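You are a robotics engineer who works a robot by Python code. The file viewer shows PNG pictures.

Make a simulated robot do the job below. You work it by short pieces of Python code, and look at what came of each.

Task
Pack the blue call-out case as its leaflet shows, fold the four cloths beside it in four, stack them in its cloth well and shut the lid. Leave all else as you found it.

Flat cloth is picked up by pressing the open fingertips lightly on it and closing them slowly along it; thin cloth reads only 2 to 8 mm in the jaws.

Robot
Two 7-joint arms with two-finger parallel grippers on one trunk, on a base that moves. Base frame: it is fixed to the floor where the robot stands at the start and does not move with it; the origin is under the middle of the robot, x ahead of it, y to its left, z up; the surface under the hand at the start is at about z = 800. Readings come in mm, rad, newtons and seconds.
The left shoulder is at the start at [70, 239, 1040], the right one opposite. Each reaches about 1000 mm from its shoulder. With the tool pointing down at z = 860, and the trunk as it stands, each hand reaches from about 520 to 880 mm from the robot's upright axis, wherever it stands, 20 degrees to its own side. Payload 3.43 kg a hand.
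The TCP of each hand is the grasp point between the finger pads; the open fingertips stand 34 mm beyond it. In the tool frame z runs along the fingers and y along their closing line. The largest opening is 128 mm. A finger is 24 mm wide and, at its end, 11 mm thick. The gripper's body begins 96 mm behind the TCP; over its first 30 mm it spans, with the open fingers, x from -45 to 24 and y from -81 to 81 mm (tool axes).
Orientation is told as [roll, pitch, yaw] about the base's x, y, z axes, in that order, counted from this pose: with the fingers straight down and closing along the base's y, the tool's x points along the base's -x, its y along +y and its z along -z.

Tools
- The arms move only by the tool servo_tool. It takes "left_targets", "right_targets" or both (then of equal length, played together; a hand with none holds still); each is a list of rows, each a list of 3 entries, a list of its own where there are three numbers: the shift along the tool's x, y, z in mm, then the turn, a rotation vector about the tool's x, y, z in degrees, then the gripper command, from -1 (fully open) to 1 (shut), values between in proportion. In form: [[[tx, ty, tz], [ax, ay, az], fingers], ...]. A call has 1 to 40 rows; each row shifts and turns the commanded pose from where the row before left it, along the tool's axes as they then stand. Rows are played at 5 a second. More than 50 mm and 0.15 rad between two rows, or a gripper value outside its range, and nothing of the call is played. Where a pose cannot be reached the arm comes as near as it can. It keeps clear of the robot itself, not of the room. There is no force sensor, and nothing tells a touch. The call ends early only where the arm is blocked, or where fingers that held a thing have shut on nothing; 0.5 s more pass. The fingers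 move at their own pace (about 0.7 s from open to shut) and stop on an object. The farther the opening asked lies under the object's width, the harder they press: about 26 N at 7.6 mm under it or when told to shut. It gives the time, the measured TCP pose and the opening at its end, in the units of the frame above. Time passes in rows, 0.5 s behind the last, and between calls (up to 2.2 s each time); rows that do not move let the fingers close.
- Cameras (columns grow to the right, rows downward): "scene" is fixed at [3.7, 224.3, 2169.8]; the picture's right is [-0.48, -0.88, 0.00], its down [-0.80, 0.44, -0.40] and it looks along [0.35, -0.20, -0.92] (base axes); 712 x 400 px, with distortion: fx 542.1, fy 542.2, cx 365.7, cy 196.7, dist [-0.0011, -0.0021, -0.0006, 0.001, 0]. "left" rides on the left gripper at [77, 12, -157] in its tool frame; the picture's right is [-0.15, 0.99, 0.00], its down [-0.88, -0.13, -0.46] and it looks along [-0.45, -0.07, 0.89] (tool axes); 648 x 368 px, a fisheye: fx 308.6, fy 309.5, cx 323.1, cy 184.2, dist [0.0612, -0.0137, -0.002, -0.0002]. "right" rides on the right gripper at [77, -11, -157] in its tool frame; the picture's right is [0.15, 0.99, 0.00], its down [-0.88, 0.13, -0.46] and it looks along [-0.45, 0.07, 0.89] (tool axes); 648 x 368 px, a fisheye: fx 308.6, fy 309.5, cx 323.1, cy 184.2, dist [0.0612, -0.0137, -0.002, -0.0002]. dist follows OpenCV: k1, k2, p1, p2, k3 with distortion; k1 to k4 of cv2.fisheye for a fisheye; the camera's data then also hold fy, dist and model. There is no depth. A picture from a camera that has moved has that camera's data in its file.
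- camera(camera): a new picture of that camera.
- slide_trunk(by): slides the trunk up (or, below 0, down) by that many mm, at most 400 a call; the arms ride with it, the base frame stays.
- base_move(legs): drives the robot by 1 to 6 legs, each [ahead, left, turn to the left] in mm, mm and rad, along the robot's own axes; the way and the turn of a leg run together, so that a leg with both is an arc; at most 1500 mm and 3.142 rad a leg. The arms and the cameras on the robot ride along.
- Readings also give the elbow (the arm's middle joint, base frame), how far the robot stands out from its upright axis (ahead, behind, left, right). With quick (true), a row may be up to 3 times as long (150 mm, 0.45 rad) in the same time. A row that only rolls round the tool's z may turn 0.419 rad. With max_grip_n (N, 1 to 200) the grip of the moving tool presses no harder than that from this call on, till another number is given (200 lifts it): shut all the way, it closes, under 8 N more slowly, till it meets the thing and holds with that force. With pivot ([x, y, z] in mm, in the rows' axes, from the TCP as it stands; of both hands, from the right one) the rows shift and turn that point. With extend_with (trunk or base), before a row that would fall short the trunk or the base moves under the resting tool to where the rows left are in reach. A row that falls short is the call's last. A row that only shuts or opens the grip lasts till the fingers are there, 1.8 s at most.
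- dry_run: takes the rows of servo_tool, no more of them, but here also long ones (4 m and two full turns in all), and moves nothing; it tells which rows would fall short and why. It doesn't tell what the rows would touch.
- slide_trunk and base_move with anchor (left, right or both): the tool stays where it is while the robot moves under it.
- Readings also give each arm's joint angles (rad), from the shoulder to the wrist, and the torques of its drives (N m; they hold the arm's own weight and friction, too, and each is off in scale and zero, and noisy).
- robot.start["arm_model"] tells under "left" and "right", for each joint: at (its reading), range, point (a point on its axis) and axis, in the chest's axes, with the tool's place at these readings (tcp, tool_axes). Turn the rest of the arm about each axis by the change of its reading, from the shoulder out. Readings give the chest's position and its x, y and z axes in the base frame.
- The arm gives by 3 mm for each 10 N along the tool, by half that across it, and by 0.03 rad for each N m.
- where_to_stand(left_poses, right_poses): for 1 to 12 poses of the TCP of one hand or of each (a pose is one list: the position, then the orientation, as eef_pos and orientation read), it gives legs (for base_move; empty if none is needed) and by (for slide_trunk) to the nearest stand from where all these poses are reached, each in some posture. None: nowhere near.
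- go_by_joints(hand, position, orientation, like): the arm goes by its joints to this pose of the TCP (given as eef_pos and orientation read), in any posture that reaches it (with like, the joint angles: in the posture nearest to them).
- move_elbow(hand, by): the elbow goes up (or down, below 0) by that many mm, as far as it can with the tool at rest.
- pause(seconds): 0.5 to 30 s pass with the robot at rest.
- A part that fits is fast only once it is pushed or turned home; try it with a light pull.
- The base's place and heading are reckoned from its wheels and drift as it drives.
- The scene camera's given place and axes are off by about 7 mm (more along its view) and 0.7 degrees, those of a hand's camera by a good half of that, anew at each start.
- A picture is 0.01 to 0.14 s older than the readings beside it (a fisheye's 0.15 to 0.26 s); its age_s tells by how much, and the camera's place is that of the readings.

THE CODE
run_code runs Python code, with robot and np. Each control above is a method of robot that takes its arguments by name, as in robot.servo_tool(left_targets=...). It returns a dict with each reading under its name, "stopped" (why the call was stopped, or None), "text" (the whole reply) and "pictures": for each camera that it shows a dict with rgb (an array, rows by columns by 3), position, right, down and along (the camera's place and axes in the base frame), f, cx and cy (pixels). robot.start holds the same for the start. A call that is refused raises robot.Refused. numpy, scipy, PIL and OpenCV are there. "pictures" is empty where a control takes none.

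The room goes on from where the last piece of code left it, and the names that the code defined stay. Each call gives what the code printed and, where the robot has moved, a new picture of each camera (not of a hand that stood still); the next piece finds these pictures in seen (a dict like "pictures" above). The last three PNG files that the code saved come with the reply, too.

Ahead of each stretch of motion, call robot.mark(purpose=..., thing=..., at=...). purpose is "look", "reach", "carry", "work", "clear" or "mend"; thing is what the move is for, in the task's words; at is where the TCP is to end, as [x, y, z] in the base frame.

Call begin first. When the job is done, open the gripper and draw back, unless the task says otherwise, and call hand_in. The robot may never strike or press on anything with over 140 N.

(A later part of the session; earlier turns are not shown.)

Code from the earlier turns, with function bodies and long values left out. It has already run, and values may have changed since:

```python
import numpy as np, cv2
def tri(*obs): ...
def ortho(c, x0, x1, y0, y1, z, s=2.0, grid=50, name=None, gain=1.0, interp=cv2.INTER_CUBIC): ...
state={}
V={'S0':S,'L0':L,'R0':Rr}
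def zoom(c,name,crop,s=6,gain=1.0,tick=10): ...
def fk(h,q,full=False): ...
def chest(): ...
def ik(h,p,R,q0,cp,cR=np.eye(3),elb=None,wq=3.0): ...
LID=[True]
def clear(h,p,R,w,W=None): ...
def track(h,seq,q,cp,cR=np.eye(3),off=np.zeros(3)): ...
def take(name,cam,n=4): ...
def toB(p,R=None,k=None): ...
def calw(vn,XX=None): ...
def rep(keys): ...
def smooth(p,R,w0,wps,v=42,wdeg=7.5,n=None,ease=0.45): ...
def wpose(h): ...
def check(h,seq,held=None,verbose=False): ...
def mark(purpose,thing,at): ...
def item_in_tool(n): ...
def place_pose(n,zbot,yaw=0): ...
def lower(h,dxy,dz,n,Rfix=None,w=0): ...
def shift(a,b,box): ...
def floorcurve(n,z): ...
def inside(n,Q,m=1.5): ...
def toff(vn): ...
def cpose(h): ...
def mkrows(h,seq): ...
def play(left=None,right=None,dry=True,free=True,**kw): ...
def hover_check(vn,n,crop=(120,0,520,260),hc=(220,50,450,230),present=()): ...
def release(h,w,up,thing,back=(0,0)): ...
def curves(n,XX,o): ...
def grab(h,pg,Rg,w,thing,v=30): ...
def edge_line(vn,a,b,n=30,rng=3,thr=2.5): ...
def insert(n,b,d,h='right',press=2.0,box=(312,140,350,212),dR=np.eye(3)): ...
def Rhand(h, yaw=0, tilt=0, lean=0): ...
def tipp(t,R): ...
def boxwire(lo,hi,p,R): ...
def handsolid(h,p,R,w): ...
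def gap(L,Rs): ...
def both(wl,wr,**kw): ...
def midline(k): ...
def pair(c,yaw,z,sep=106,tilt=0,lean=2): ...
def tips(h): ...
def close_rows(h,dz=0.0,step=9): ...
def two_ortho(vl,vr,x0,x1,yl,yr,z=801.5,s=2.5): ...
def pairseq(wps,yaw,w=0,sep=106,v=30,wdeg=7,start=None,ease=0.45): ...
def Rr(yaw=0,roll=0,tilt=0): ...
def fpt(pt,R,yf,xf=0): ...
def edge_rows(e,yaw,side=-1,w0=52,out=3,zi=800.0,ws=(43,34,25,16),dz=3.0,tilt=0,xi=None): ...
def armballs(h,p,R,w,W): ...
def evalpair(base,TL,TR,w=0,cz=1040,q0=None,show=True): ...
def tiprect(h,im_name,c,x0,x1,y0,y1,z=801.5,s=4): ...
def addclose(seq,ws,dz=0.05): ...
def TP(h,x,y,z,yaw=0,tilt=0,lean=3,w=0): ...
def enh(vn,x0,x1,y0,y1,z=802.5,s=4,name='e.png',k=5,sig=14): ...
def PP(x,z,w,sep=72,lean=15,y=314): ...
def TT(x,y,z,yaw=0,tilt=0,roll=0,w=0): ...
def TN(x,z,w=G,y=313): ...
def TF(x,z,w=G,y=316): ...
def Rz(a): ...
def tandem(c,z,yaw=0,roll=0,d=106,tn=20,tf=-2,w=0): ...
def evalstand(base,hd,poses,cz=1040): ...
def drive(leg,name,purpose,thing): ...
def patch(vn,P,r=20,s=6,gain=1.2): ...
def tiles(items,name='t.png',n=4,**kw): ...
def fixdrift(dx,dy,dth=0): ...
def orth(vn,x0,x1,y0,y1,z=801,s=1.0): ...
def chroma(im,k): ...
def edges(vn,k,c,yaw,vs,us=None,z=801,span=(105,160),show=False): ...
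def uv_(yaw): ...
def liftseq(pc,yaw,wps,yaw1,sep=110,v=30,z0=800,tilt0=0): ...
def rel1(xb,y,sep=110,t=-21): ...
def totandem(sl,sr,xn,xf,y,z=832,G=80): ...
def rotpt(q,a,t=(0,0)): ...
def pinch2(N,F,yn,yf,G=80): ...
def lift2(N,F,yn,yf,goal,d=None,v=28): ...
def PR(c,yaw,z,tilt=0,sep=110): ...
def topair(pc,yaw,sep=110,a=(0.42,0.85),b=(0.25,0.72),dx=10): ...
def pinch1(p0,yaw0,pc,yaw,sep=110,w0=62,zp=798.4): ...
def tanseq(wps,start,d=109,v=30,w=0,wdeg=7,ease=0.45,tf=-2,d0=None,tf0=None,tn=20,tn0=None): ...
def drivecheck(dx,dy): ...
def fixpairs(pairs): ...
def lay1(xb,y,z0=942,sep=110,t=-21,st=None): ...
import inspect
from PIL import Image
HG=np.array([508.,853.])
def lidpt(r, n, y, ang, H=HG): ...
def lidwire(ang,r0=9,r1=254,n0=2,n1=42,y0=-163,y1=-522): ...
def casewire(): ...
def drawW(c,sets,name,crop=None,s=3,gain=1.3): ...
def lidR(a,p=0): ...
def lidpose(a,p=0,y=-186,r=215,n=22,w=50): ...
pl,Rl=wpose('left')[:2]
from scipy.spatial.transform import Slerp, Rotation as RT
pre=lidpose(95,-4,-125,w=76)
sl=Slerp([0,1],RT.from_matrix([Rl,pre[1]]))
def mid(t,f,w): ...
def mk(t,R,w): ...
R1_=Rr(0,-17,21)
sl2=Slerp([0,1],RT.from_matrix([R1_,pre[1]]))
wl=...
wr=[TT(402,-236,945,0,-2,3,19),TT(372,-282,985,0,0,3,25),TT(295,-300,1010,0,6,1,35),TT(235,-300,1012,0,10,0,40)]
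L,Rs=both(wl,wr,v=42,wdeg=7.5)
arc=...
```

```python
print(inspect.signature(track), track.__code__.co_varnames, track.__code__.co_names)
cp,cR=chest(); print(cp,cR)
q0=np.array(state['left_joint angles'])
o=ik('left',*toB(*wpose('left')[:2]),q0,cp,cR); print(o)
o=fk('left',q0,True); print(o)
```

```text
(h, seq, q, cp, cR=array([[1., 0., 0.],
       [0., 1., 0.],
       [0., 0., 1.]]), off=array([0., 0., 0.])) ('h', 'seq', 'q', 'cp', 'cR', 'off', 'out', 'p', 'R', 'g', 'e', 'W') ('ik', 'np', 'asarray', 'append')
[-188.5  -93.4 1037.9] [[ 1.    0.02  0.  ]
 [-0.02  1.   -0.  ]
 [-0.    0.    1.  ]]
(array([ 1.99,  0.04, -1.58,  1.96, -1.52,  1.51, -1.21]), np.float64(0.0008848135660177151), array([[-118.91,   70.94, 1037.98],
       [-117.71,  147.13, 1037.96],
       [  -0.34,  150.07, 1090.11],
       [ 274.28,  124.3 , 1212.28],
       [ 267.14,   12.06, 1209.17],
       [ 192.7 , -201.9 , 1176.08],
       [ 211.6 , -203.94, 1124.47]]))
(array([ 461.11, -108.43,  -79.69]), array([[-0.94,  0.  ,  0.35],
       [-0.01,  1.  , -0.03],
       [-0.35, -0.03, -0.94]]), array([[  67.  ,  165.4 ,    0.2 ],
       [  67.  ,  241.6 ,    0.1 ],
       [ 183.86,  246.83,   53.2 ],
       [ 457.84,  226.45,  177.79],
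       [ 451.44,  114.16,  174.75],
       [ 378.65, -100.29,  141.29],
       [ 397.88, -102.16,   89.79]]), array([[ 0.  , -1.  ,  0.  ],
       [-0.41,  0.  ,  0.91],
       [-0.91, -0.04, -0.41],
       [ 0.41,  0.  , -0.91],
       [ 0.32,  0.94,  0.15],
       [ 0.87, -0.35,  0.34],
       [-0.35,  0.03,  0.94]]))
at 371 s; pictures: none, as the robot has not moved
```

```python
def simarm(h,seq,dz=0,q=None,every=None):
    cp,cR=chest(); cp=cp+np.array([0,0,dz])
    q=np.array(state[h+'_joint angles']) if q is None else q
    rg=np.array(robot.start['arm_model'][h]['range']); out=[]
    for s in seq:
        q,e,W=ik(h,*toB(s[0],s[1]),q,cp,cR)
        out.append((q,e,W))
    mg=min(np.minimum(o[0]-rg[:,0],rg[:,1]-o[0]).min() for o in out)
    if every:
        for o in out[::every]+out[-1:]: print('  ',np.round(o[0],2),round(o[1],1),np.round(o[2][3]),np.round(o[2][4]),np.round(o[2][5]))
    return out,mg
def arcseq(p0=-4,p1=12,w=52,a1=5):
    return [lidpose(95,p0,-150,w=70),lidpose(95,p0,-186,w=w)]+[lidpose(a,p0+(p1-p0)*(95-a)/(95-a1),-186,w=w) for a in np.linspace(90,a1,18)]
for dz in (0,90):
  for p1 in (12,25):
    Lz=[(s[0]+np.array([0,0,dz*(1-(i+1)/len(L))]),s[1],s[2]) for i,s in enumerate(L)]
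    out,mg=simarm('left',Lz+arcseq(p1=p1),dz)
    print(dz,p1,'margin',round(mg,2),'min elbow z',round(min(min(o[2][3][2],o[2][4][2]) for o in out)),'end',np.round(out[-1][0],2),np.round(out[-1][2][3:6]).tolist())
out,mg=simarm('left',L+arcseq(p1=20),0,every=3)
```

```text
0 12 margin 0.3 min elbow z 867 end [ 1.04  0.65 -1.15  2.14 -1.42  0.54 -1.94] [[201.0, 379.0, 867.0], [253.0, 281.0, 886.0], [298.0, 66.0, 950.0]]
0 25 margin 0.3 min elbow z 922 end [ 1.22  0.62 -1.21  2.13 -1.5   0.73 -1.73] [[233.0, 366.0, 922.0], [277.0, 265.0, 946.0], [303.0, 46.0, 1007.0]]
90 12 margin 0.29 min elbow z 895 end [ 0.84  0.63 -1.13  2.05 -1.39  0.55 -2.2 ] [[165.0, 372.0, 895.0], [226.0, 278.0, 901.0], [298.0, 66.0, 950.0]]
90 25 margin 0.29 min elbow z 952 end [ 1.05  0.62 -1.25  2.08 -1.57  0.68 -1.88] [[208.0, 366.0, 952.0], [259.0, 266.0, 962.0], [303.0, 46.0, 1007.0]]
   [ 1.98  0.12 -1.56  2.04 -1.56  1.47 -1.18] 0.0 [ 277.  158. 1207.] [ 269.   46. 1207.] [ 192. -168. 1178.]
   [ 1.87  0.44 -1.44  2.21 -1.61  1.27 -1.14] 0.0 [ 268.  293. 1158.] [ 272.  182. 1174.] [ 218.  -41. 1184.]
   [ 1.76  0.56 -1.36  2.05 -1.37  1.2  -1.21] 0.0 [ 257.  342. 1115.] [ 291.  239. 1145.] [ 296.   15. 1191.]
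   [ 1.65  0.62 -1.28  1.87 -1.15  1.15 -1.23] 0.0 [ 251.  365. 1075.] [ 309.  276. 1111.] [ 367.   65. 1179.]
   [ 1.53  0.65 -1.2   1.71 -0.96  1.08 -1.22] 0.0 [ 247.  375. 1036.] [ 323.  301. 1073.] [ 425.  112. 1151.]
   [ 1.44  0.63 -1.13  1.55 -0.79  1.01 -1.16] 0.0 [ 249.  368. 1002.] [ 338.  309. 1036.] [ 473.  142. 1116.]
   [ 1.36  0.54 -1.07  1.38 -0.66  0.89 -1.06] 0.0 [262. 337. 974.] [ 359.  288. 1002.] [ 515.  138. 1078.]
   [ 1.36  0.46 -1.08  1.31 -0.64  0.8  -1.02] 0.0 [276. 306. 968.] [373. 255. 993.] [ 528.  104. 1067.]
   [ 1.34  0.44 -1.06  1.42 -0.7   0.75 -1.12] 0.0 [278. 296. 959.] [367. 235. 988.] [ 503.   69. 1069.]
   [ 1.29  0.48 -1.03  1.58 -0.77  0.75 -1.29] 0.0 [267. 314. 944.] [349. 245. 978.] [ 465.   69. 1067.]
   [ 1.25  0.52 -1.02  1.73 -0.86  0.75 -1.45] 0.0 [256. 330. 931.] [331. 254. 967.] [ 426.   68. 1060.]
   [ 1.21  0.56 -1.03  1.87 -0.98  0.74 -1.59] 0.0 [245. 345. 920.] [311. 262. 957.] [ 387.   66. 1046.]
   [ 1.19  0.6  -1.09  2.   -1.15  0.71 -1.71] 0.0 [234. 360. 913.] [292. 269. 945.] [ 349.   62. 1026.]
   [ 1.16  0.63 -1.17  2.11 -1.39  0.66 -1.78] 0.0 [224. 371. 906.] [274. 273. 930.] [313.  57. 997.]
   [ 1.15  0.64 -1.19  2.14 -1.49  0.65 -1.79] 0.0 [221. 373. 902.] [269. 273. 924.] [301.  55. 986.]
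at 371 s; pictures: none, as the robot has not moved
```

```python
def lidgrip(a,p=0,ylow=-180,w=None,r=215,s=4.5,G=49):
    pr_=np.radians(p)
    if w is None: w=(G+17*np.tan(pr_))/np.cos(pr_)
    nlow=2-17*np.tan(pr_)-s
    R=lidR(a,p)
    c=lidpt(r,nlow+w/2*np.cos(pr_),ylow-w/2*np.sin(pr_),a)
    return (tipp(c,R),R,w)
pre=lidpose(95,0,-128,w=66)
sl2=Slerp([0,1],RT.from_matrix([R1_,pre[1]]))
wl=[mk((294,-160,938),R1_,25),mk((350,-110,978),sl2(0.38).as_matrix(),42),mk((465,-100,1038),sl2(0.8).as_matrix(),58),pre]
L,Rs=both(wl,wr,v=42,wdeg=7.5)
print(len(L),[round(gap([a],[b])) for a,b in zip(L,Rs)])
check('left',L); check('right',Rs)
A=[lidgrip(a,25*((95-a)/88.5)) for a in np.linspace(95,6.5,19)]
out,mg=simarm('left',L+A,0,every=4); print(mg)
print('gap on arc',gap(A,[Rs[-1]]*len(A)))
mark('reach','lid',L[-1][0])
r=play(left=L,right=Rs)
take('R101','right',3); take('L56','left',3); take('S47','scene',3)
drawW(V['L56'],[(lidwire(95),(255,255,0)),(casewire(),(255,0,0))],'a.png',None,2)
drawW(V['R101'],[(casewire(),(255,0,0))],'b.png',None,2)
print(tips('left'),tips('right'))
```

```text
21 [36, 36, 72, 81, 85, 99, 111, 117, 123, 130, 139, 155, 174, 191, 202, 213, 225, 240, 257, 271, 279]
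left clear {'lid': 35, 'shelf': 84, 'wall': 512, 'leaf': 194, 'rim': 66} ikerr 0.0 end q [ 1.36  0.47 -1.06  1.24 -0.57  0.94 -1.08] elbow [278. 307. 969.]
right clear {'lid': 76, 'shelf': 100, 'wall': 61, 'leaf': 359, 'rim': 69} ikerr 0.0 end q [ 2.19  0.85 -1.5   2.28 -1.08  1.68 -1.67] elbow [ 122. -638. 1216.]
   [ 1.98  0.11 -1.56  2.04 -1.56  1.47 -1.18] 0.0 [ 277.  158. 1208.] [ 269.   45. 1207.] [ 192. -168. 1178.]
   [ 1.83  0.49 -1.41  2.16 -1.53  1.24 -1.18] 0.0 [ 264.  314. 1143.] [ 279.  205. 1165.] [ 245.  -21. 1189.]
   [ 1.69  0.59 -1.31  1.9  -1.2   1.19 -1.26] 0.0 [ 255.  354. 1089.] [ 307.  261. 1125.] [ 351.   45. 1187.]
   [ 1.54  0.62 -1.2   1.66 -0.93  1.14 -1.26] 0.0 [ 252.  367. 1037.] [ 330.  295. 1075.] [ 437.  109. 1153.]
   [ 1.42  0.58 -1.11  1.42 -0.7   1.06 -1.19] 0.0 [258. 350. 994.] [ 353.  299. 1025.] [ 503.  145. 1103.]
   [ 1.36  0.46 -1.06  1.22 -0.57  0.95 -1.09] 0.0 [276. 305. 970.] [378. 262. 994.] [ 547.  126. 1065.]
   [ 1.34  0.43 -1.05  1.39 -0.66  0.87 -1.24] 0.0 [279. 292. 960.] [370. 234. 990.] [ 510.   72. 1072.]
   [ 1.29  0.48 -1.03  1.61 -0.77  0.86 -1.43] 0.0 [267. 316. 946.] [347. 246. 982.] [ 458.   67. 1073.]
   [ 1.27  0.54 -1.06  1.81 -0.94  0.83 -1.6 ] 0.0 [255. 337. 938.] [323. 255. 974.] [ 403.   59. 1062.]
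   [ 1.25  0.59 -1.14  2.   -1.19  0.76 -1.7 ] 0.0 [244. 354. 933.] [299. 260. 964.] [ 347.   49. 1038.]
   [ 1.24  0.61 -1.24  2.12 -1.48  0.71 -1.71] 0.0 [239. 360. 928.] [282. 259. 950.] [ 307.   39. 1009.]
0.3013362711411327
gap on arc 95.87883096328802
left t 376.3 stopped None at [ 548.87  -93.14 1064.9 ] err [ 0.21  0.86 -0.36] rot err [ 0.09 -0.03 -0.23] w 65.8 elbow [274.0, 308.0, 974.0] q [1.367, 0.468, -1.068, 1.234, -0.562, 0.944, -1.094]
right t 376.3 stopped None at [ 229.51 -299.94 1045.8 ] err [0.41 0.06 0.32] rot err [-0.11  0.2  -0.03] w 39.1 elbow [117.0, -637.0, 1220.0] q [2.194, 0.85, -1.506, 2.283, -1.084, 1.676, -1.676]
[ 548.73 -127.14 1064.84] [ 235.29 -300.01 1012.3 ]
at 376 s; pictures: scene, right, left, a.png, b.png
```

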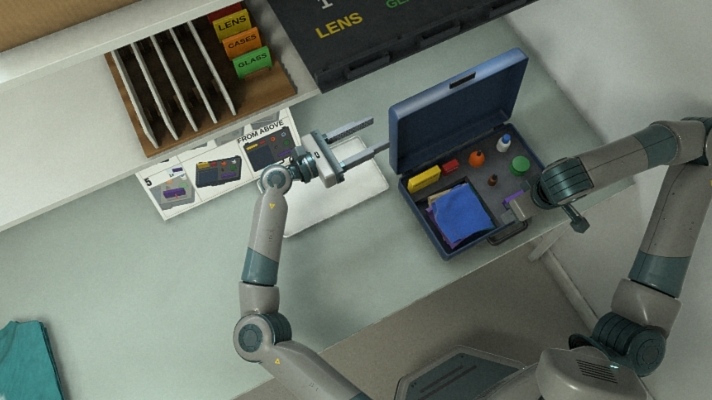

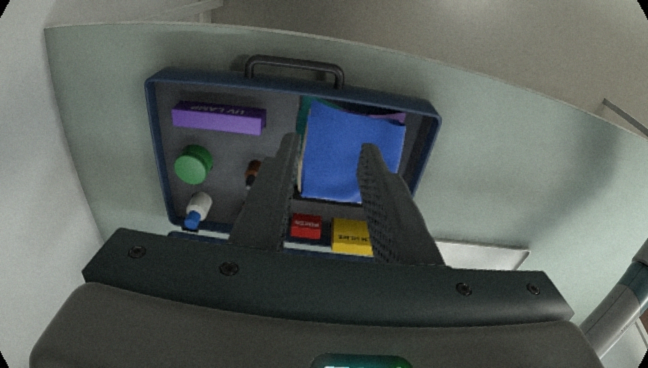

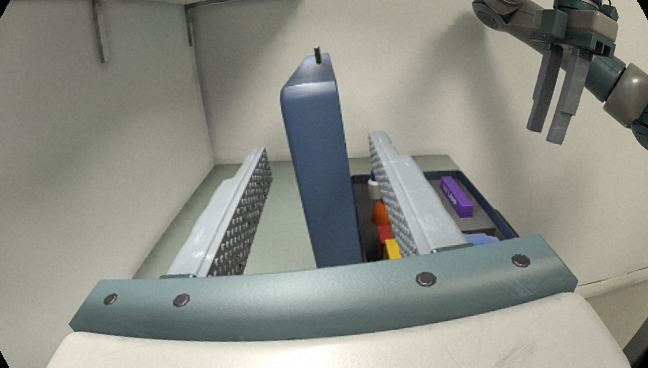

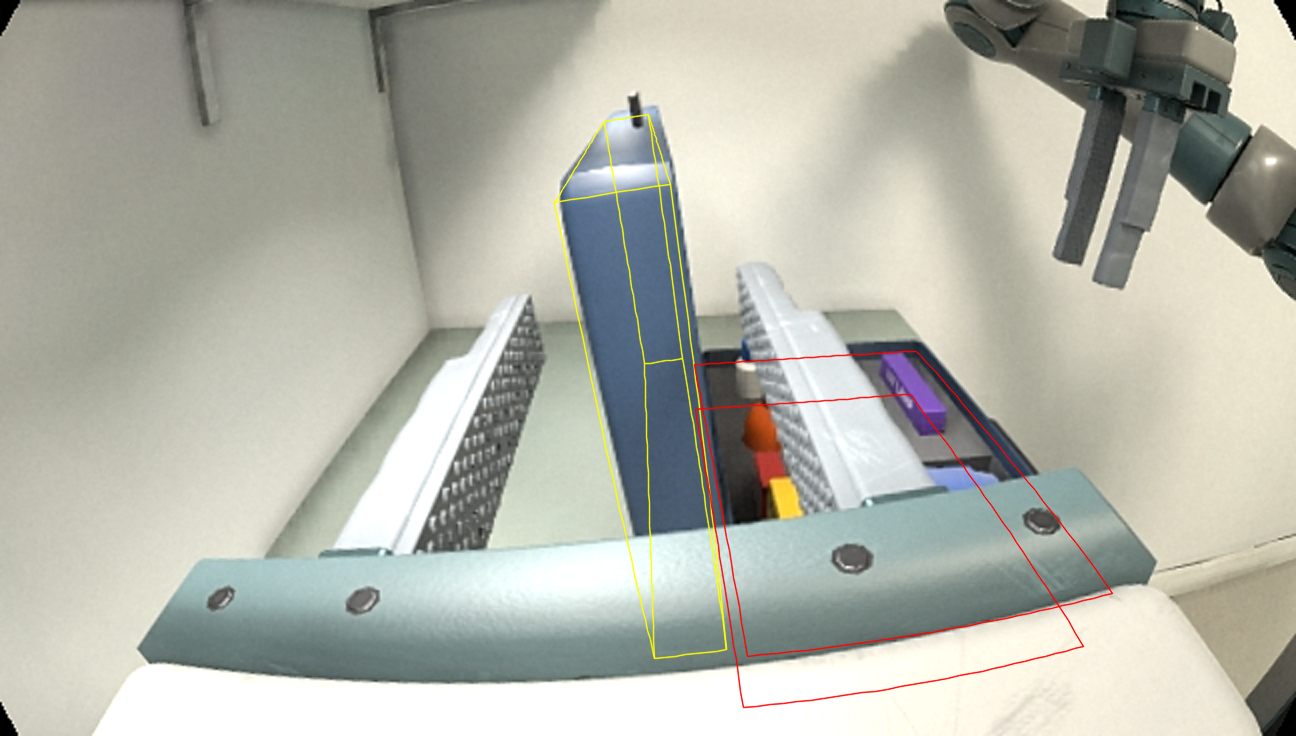

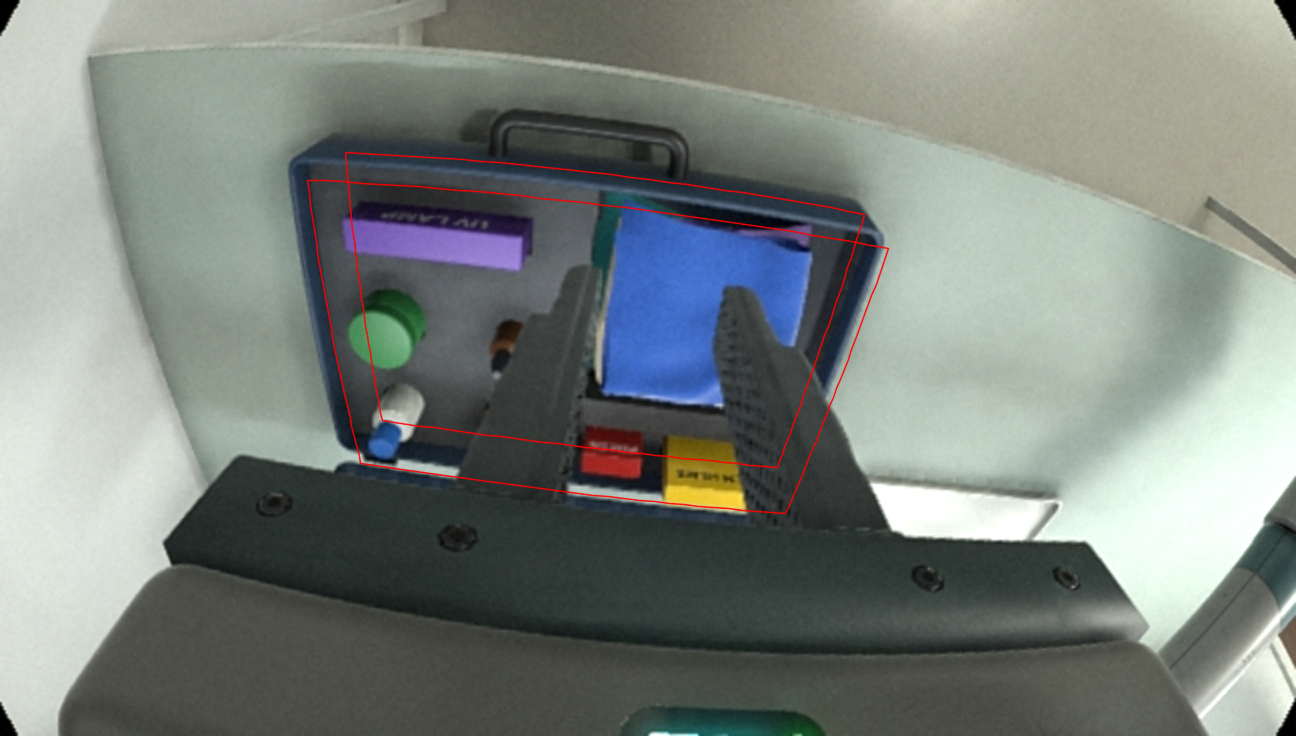

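```python
drawW(calw('L56'),[(lidwire(95),(255,255,0)),(casewire(),(255,0,0))],'a.png',(240,30,540,280),4,1.0)
drawW(calw('R101'),[(casewire(),(255,0,0))],'b.png',(130,40,460,270),3.5,1.5)
print(tri((calw('R100'),(198,111)),(calw('L55'),(227,203.5))))
print(tri((calw('R100'),(348,80)),(calw('L55'),(332,160))))
ortho(calw('S47'),220,520,-540,-140,850,s=2.5,name='c.png',gain=1.3)
```

```text
(array([ 397.55, -317.56,  862.72]), [0.003499043565380678, 0.0034990435653209943])
(array([ 356.37, -194.62,  858.3 ]), [1.7794502899560245, 1.7794502899559883])
at 376 s; pictures: a.png, b.png, c.png
```

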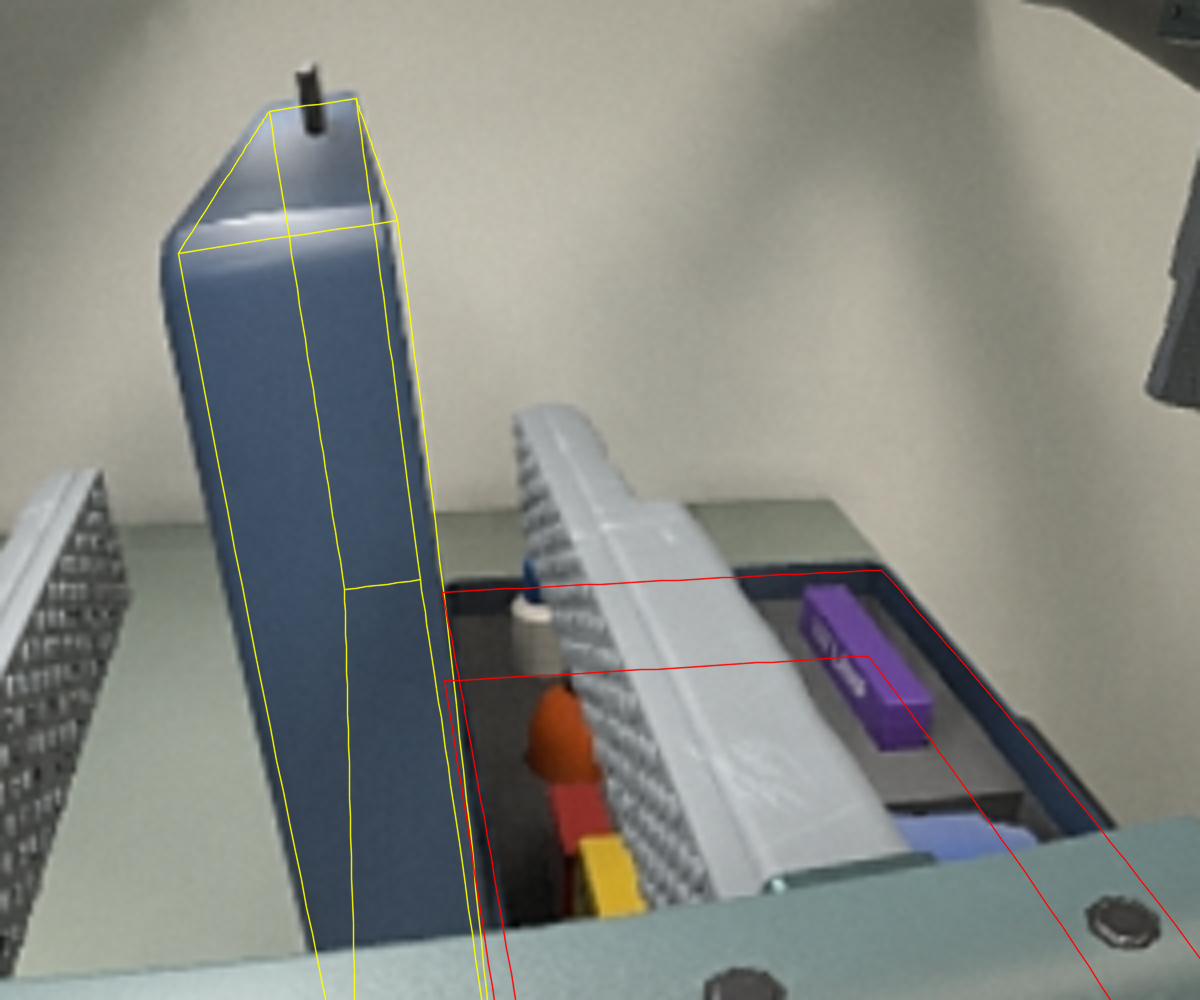

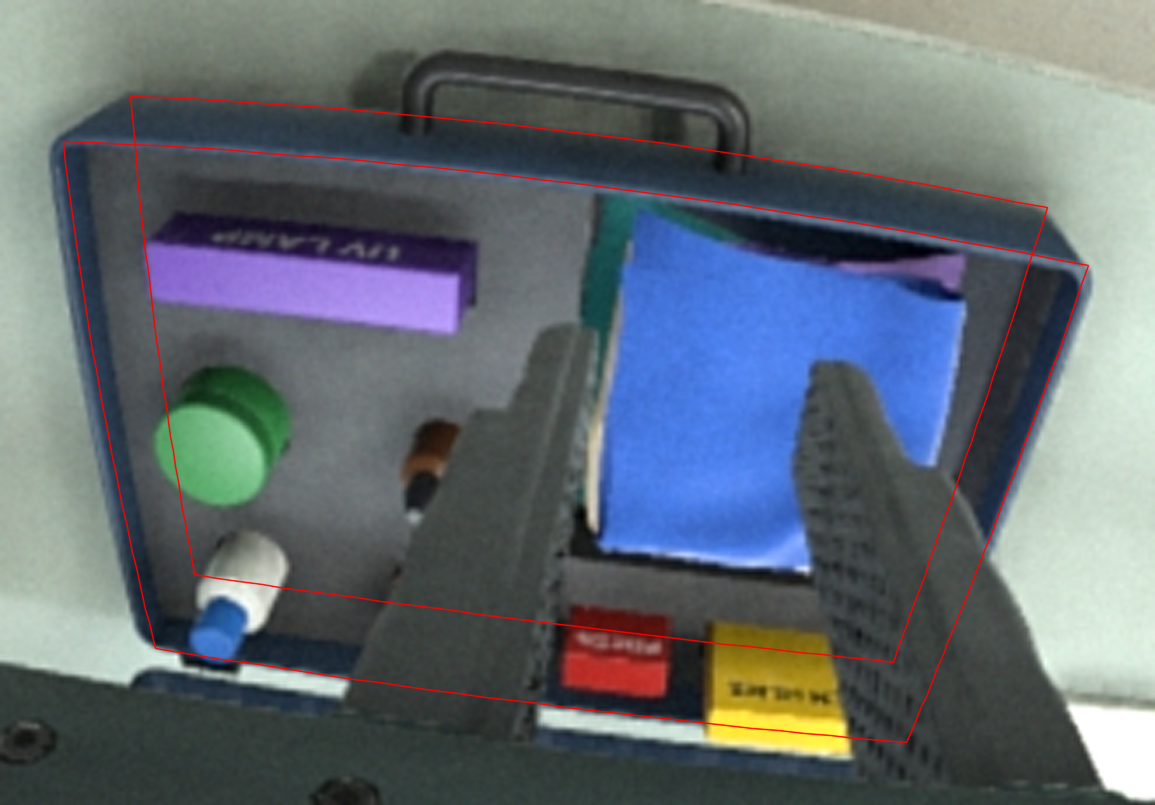

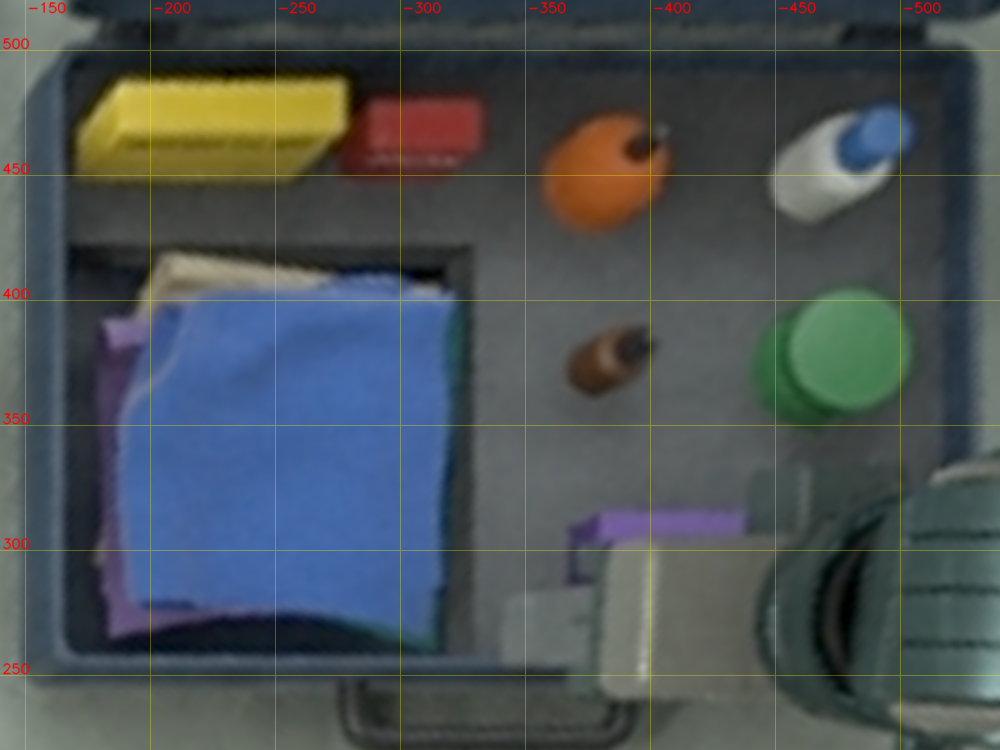

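```python
p0_,R0_=cpose('left')[:2]
inn=lidgrip(95,0,ylow=-181,s=2,G=50)
s1=smooth(p0_,R0_,66,[(0.5*(p0_+inn[0])+np.array([1.2,0,0]),inn[1],62),inn],v=24,wdeg=7)
wp=[]
for a in np.linspace(95,6.5,13)[1:]:
    f=(95-a)/88.5
    wp.append(lidgrip(a,25*f,ylow=-181+f*1.5,s=2+2.5*f,G=50+1.5*min(1,3*f)))
s2=smooth(inn[0],inn[1],50,wp,v=24,wdeg=6,ease=0.3)
print(len(s1),len(s2))
for s in s1+s2:
    lowtip=s[0]+34*s[1][:,2]+s[2]/2*s[1][:,1]; out_=lowtip+11*s[1][:,1]
    print(np.round(lowtip,1),np.round(out_,1),round(s[2],1),'r',round(np.hypot(*(s[0][[0,2]]-HG)),1))
LID[0]=False
check('left',s1+s2)
out,mg=simarm('left',s1+s2,0,every=5)
```

```text
4 17
[ 517.9 -139.3 1067.9] [ 506.9 -139.3 1068.9] 65.0 r 216.3
[ 521.3 -159.4 1067.7] [ 510.3 -159.4 1068.7] 60.6 r 216.5
[ 524.8 -174.2 1067.4] [ 513.8 -174.2 1068.3] 53.9 r 216.5
[ 526.7 -181.  1067.2] [ 515.8 -181.  1068.1] 50.0 r 216.4
[ 513.3 -180.9 1068.1] [ 502.3 -180.8 1068.4] 50.5 r 216.6
[ 491.9 -180.8 1067.2] [ 480.9 -180.4 1066.4] 51.3 r 216.4
[ 470.5 -180.8 1064.7] [ 459.7 -180.  1062.9] 52.1 r 216.6
[ 449.5 -180.7 1059.9] [ 439.  -179.6 1057. ] 53.0 r 216.7
[ 429.1 -180.6 1053.1] [ 418.9 -179.2 1049.2] 53.9 r 216.9
[ 409.5 -180.5 1044.2] [ 399.8 -178.8 1039.4] 54.8 r 217.0
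[ 390.9 -180.4 1033.4] [ 381.7 -178.4 1027.6] 55.5 r 217.0
[ 373.4 -180.3 1020.7] [ 364.9 -178.  1014.2] 56.3 r 217.0
[ 357.3 -180.2 1006.5] [ 349.5 -177.6  999.2] 57.2 r 217.1
[ 342.7 -180.1  990.6] [ 335.7 -177.2  982.7] 58.1 r 217.2
[ 329.7 -180.   973.4] [ 323.6 -176.8  964.9] 59.1 r 217.3
[ 318.6 -179.9  954.9] [ 313.3 -176.5  945.9] 60.2 r 217.3
[ 309.3 -179.8  935.5] [ 305.  -176.1  926.1] 61.3 r 217.4
[ 302.  -179.7  915.2] [ 298.7 -175.7  905.6] 62.5 r 217.5
[ 296.8 -179.6  894.3] [ 294.4 -175.3  884.5] 63.8 r 217.5
[ 293.9 -179.5  874.8] [ 292.4 -175.   864.8] 65.1 r 217.6
[ 293.2 -179.5  867. ] [ 292.1 -174.9  857.1] 65.6 r 217.6
left clear {'shelf': 73, 'wall': 540, 'leaf': 191, 'rim': 6} ikerr 0.0 end q [ 1.26  0.61 -1.25  2.13 -1.48  0.7  -1.7 ] elbow [241. 361. 931.]
   [ 1.37  0.44 -1.08  1.21 -0.57  0.93 -1.1 ] 0.0 [280. 297. 973.] [381. 254. 996.] [ 549.  114. 1065.]
   [ 1.36  0.4  -1.07  1.3  -0.62  0.87 -1.19] 0.0 [284. 283. 967.] [378. 228. 994.] [ 527.   72. 1070.]
   [ 1.3   0.49 -1.04  1.62 -0.78  0.85 -1.47] 0.0 [266. 318. 948.] [346. 246. 984.] [ 453.   65. 1074.]
   [ 1.27  0.57 -1.11  1.91 -1.05  0.79 -1.67] 0.0 [249. 347. 939.] [310. 258. 972.] [ 373.   54. 1053.]
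   [ 1.25  0.61 -1.25  2.12 -1.48  0.7  -1.71] 0.0 [240. 361. 932.] [283. 260. 954.] [ 307.   39. 1010.]
   [ 1.25  0.61 -1.25  2.12 -1.48  0.7  -1.71] 0.0 [240. 361. 932.] [283. 260. 954.] [ 307.   39. 1010.]
at 376 s; pictures: none, as the robot has not moved
```

```python
mark('work','lid',s2[-1][0])
r=play(left=s1+s2)
take('R102','right',3); take('L57','left',3); take('S48','scene',3)
drawW(calw('L57'),[(lidwire(5.3),(255,255,0)),(casewire(),(255,0,0))],'a.png',None,2,1.1)
drawW(calw('R102'),[(lidwire(5.3),(255,255,0)),(casewire(),(255,0,0))],'b.png',(130,40,500,270),3.2,1.5)
print(tips('left'))
```

```text
left t 381.3 stopped None at [ 298.54 -162.53  910.6 ] err [ 0.34  0.01 -0.18] rot err [ 0.03 -0.03 -0.01] w 65.5 elbow [238.0, 364.0, 942.0] q [1.279, 0.62, -1.279, 2.126, -1.471, 0.677, -1.712]
[ 296.91 -193.33  896.31]
at 381 s; pictures: scene, left, a.png, b.png
```

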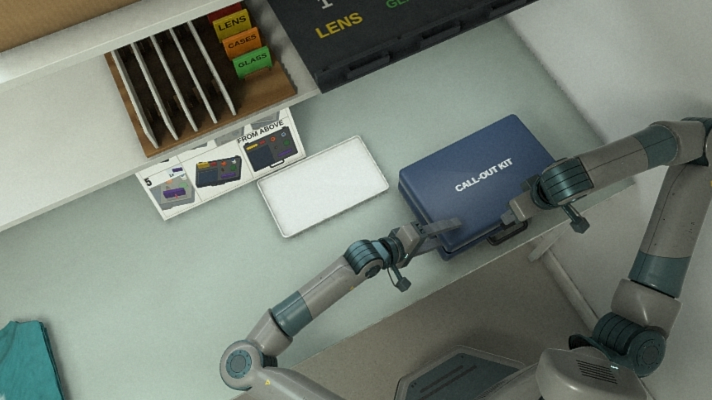

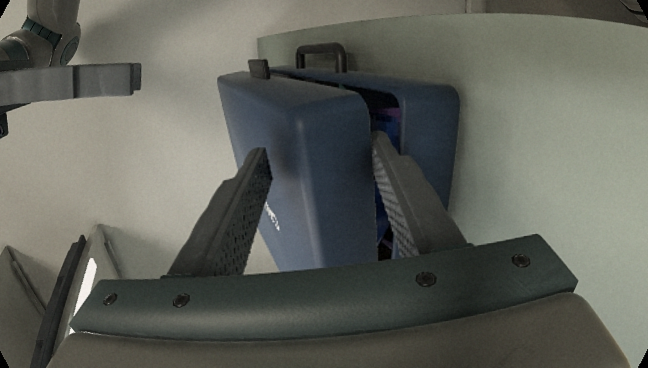

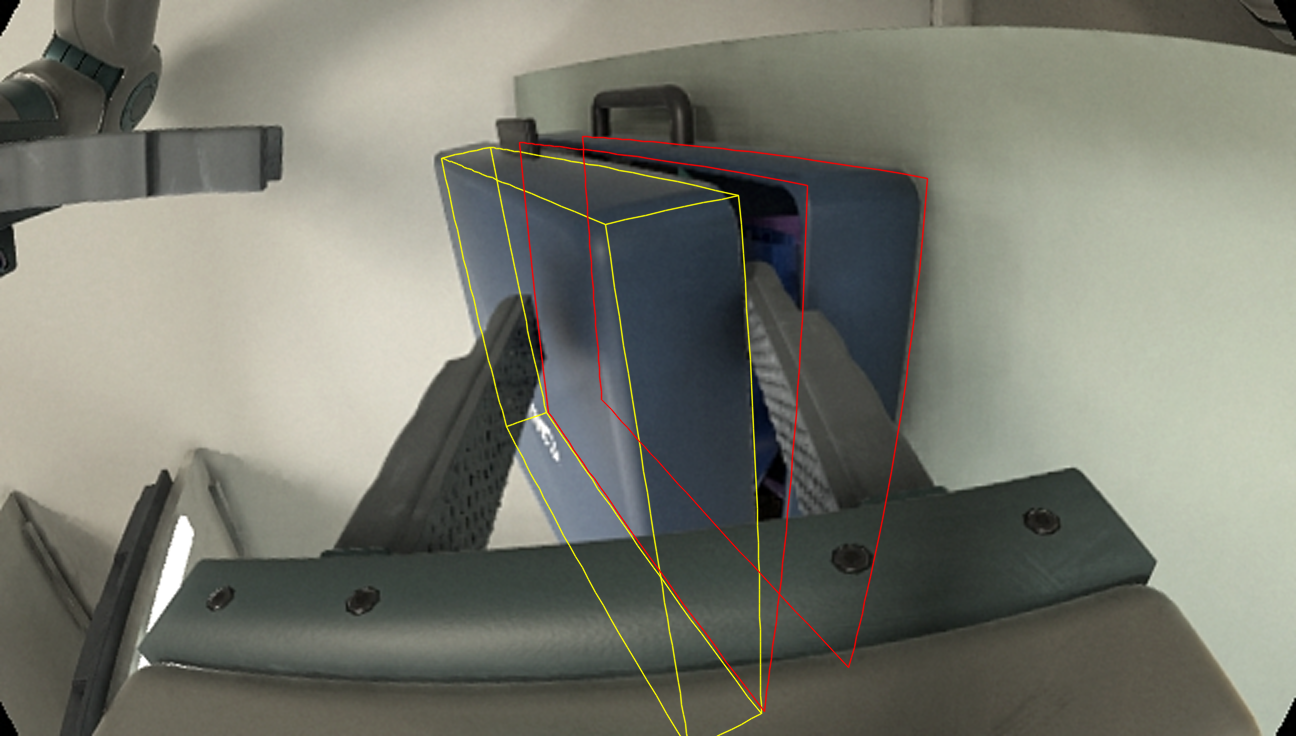

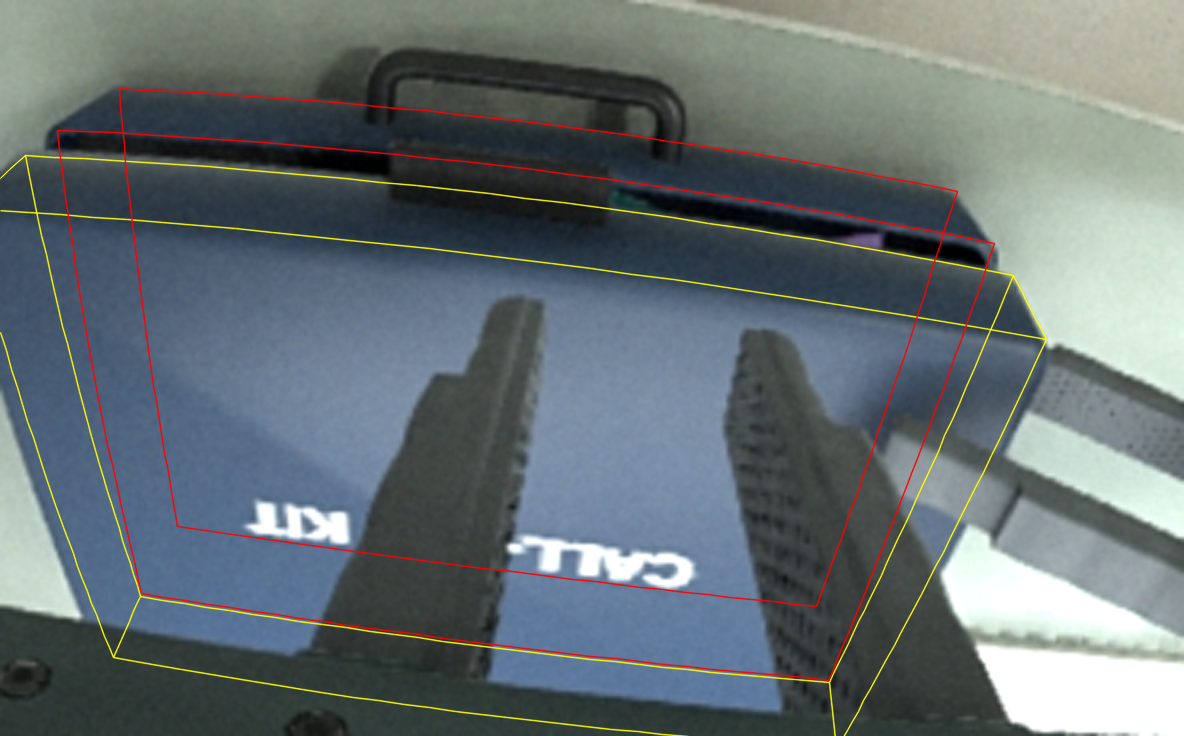

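```python
p0_,R0_=cpose('left')[:2]
w_=s2[-1][2]
s3=smooth(p0_,R0_,w_,[(p0_+np.array([0,24.,0]),R0_,w_)],v=8,wdeg=6)
print([np.round(s[0]-p0_,1) for s in s3])
mark('work','lid',s3[-1][0])
r=play(left=s3)
take('R103','right',3); take('L58','left',3); take('S49','scene',3)
drawW(calw('L58'),[(lidwire(0),(255,255,0)),(casewire(),(255,0,0))],'a.png',(200,20,500,280),4,1.3)
zoom(V['L58'],'z1.png',(200,20,500,280),4,1.6)
zoom(V['R103'],'z2.png',(130,40,500,200),3.2,2.0)
print(tips('left'))
```

```text
[array([0. , 3.8, 0. ]), array([ 0. , 10.4,  0. ]), array([ 0. , 17.1,  0. ]), array([ 0. , 21.8,  0. ]), array([ 0., 24.,  0.])]
left t 382.7 stopped None at [ 298.87 -139.62  911.9 ] err [ 0.58 -1.08  1.18] rot err [-0.1  -0.08  0.01] w 65.2 elbow [225.0, 383.0, 940.0] q [1.262, 0.672, -1.253, 2.14, -1.414, 0.693, -1.772]
[ 297.27 -170.45  897.67]
at 383 s; pictures: scene, left, a.png, z1.png, z2.png
```

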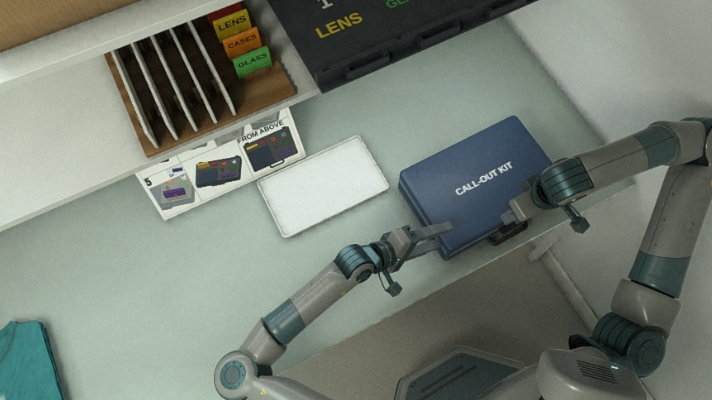

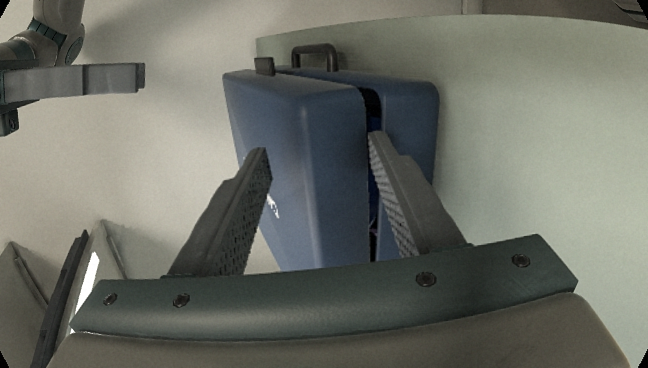

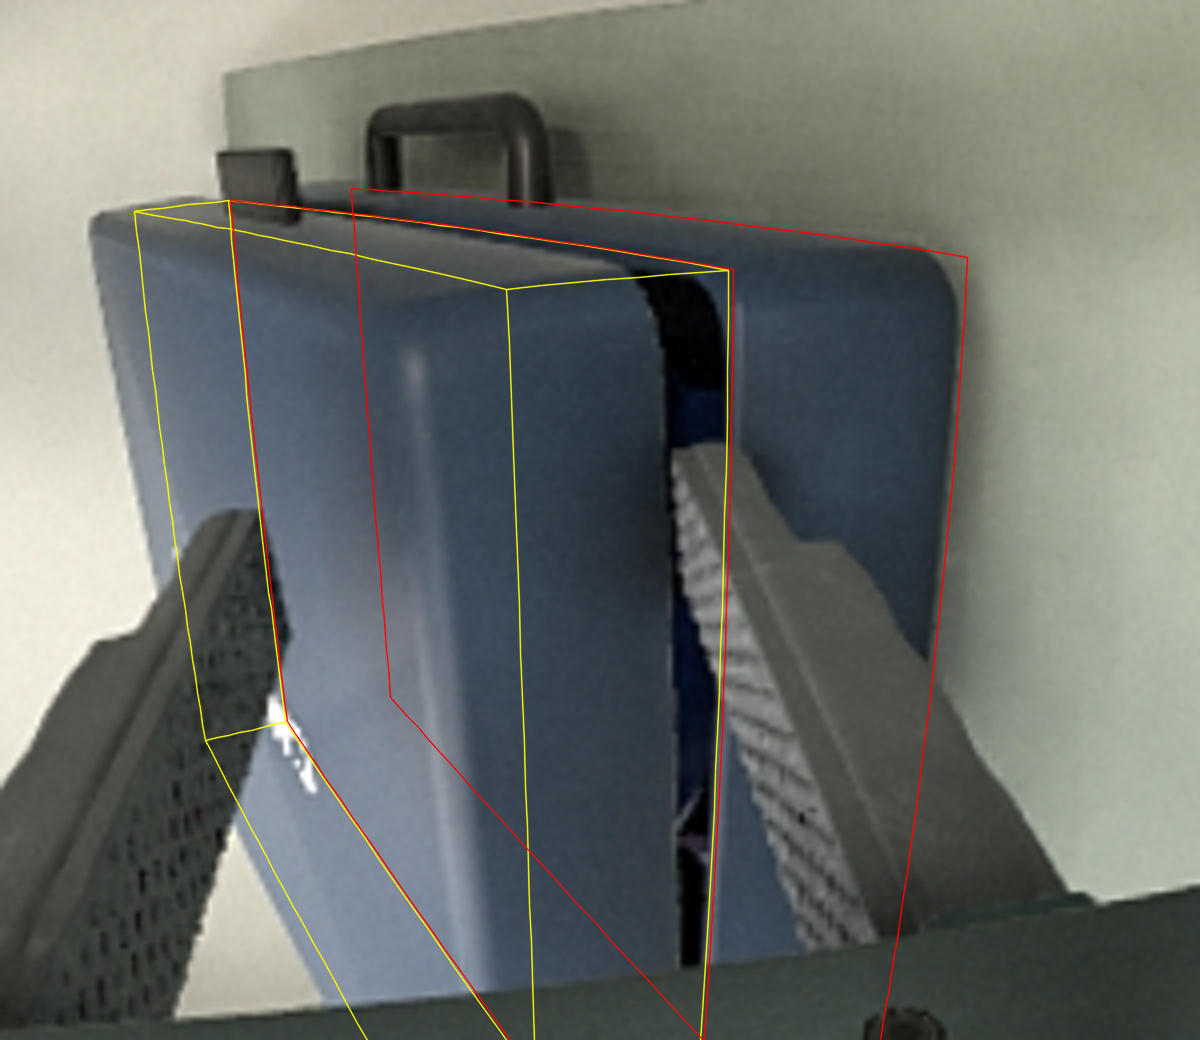

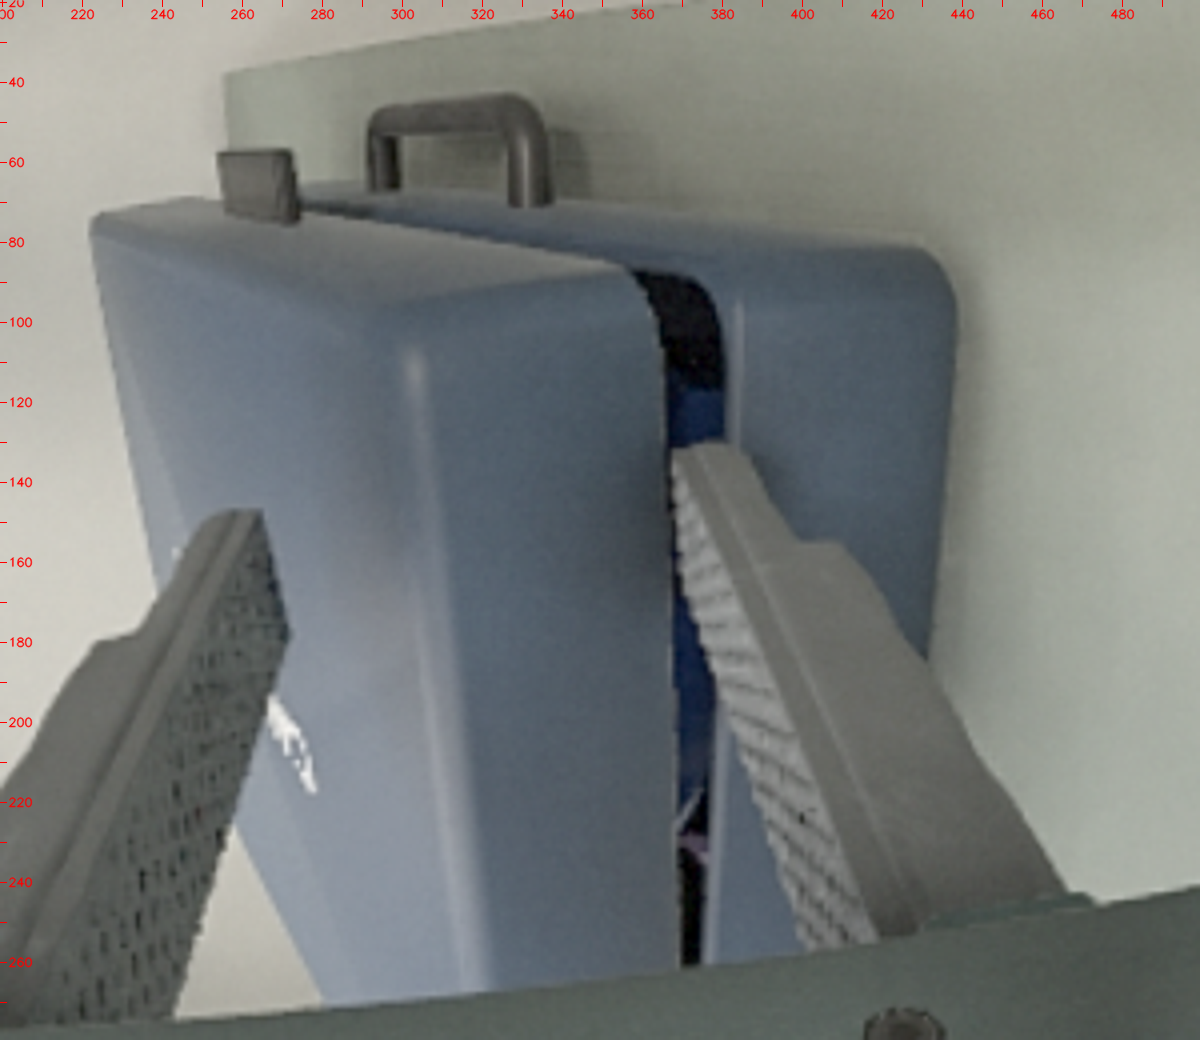

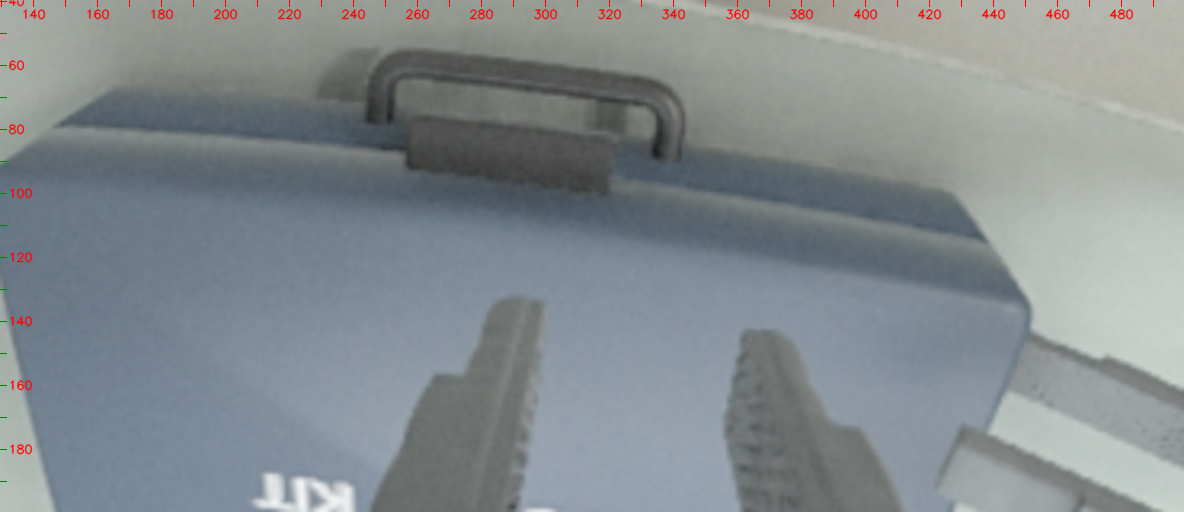

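```python
take('L59','left',3); take('R104','right',3)
c=calw('L59')
pl,Rl=wpose('left')[:2]
def fingwire(p,R,w):
    Ls=[]
    for sg in (1,-1):
        for yy in (w/2,w/2+11):
            Ls.append(np.array([p+R@np.array([x,sg*yy,z]) for x,z in ((12,0),(12,34),(-12,34),(-12,0))]))
    return Ls
drawW(c,[(lidwire(3.2),(255,255,0)),(casewire(),(255,0,0)),(fingwire(pl,Rl,65.2),(0,255,0))],'a.png',(290,60,450,230),6,1.5)
a=np.asarray(V['R102']['rgb']).astype(float); b=np.asarray(V['R104']['rgb']).astype(float)
im=np.vstack([a[40:190,130:520],b[40:190,130:520]])
Image.fromarray(np.clip(im*2.2,0,255).astype(np.uint8)).resize((390*3,300*3),Image.BICUBIC).save('b.png')
print(tips('left'), pl+Rl@np.array([0,32.6,34]))
```

```text
[ 297.27 -170.45  897.67] [ 293.96 -156.72  868.29]
at 383 s; pictures: a.png, b.png
```

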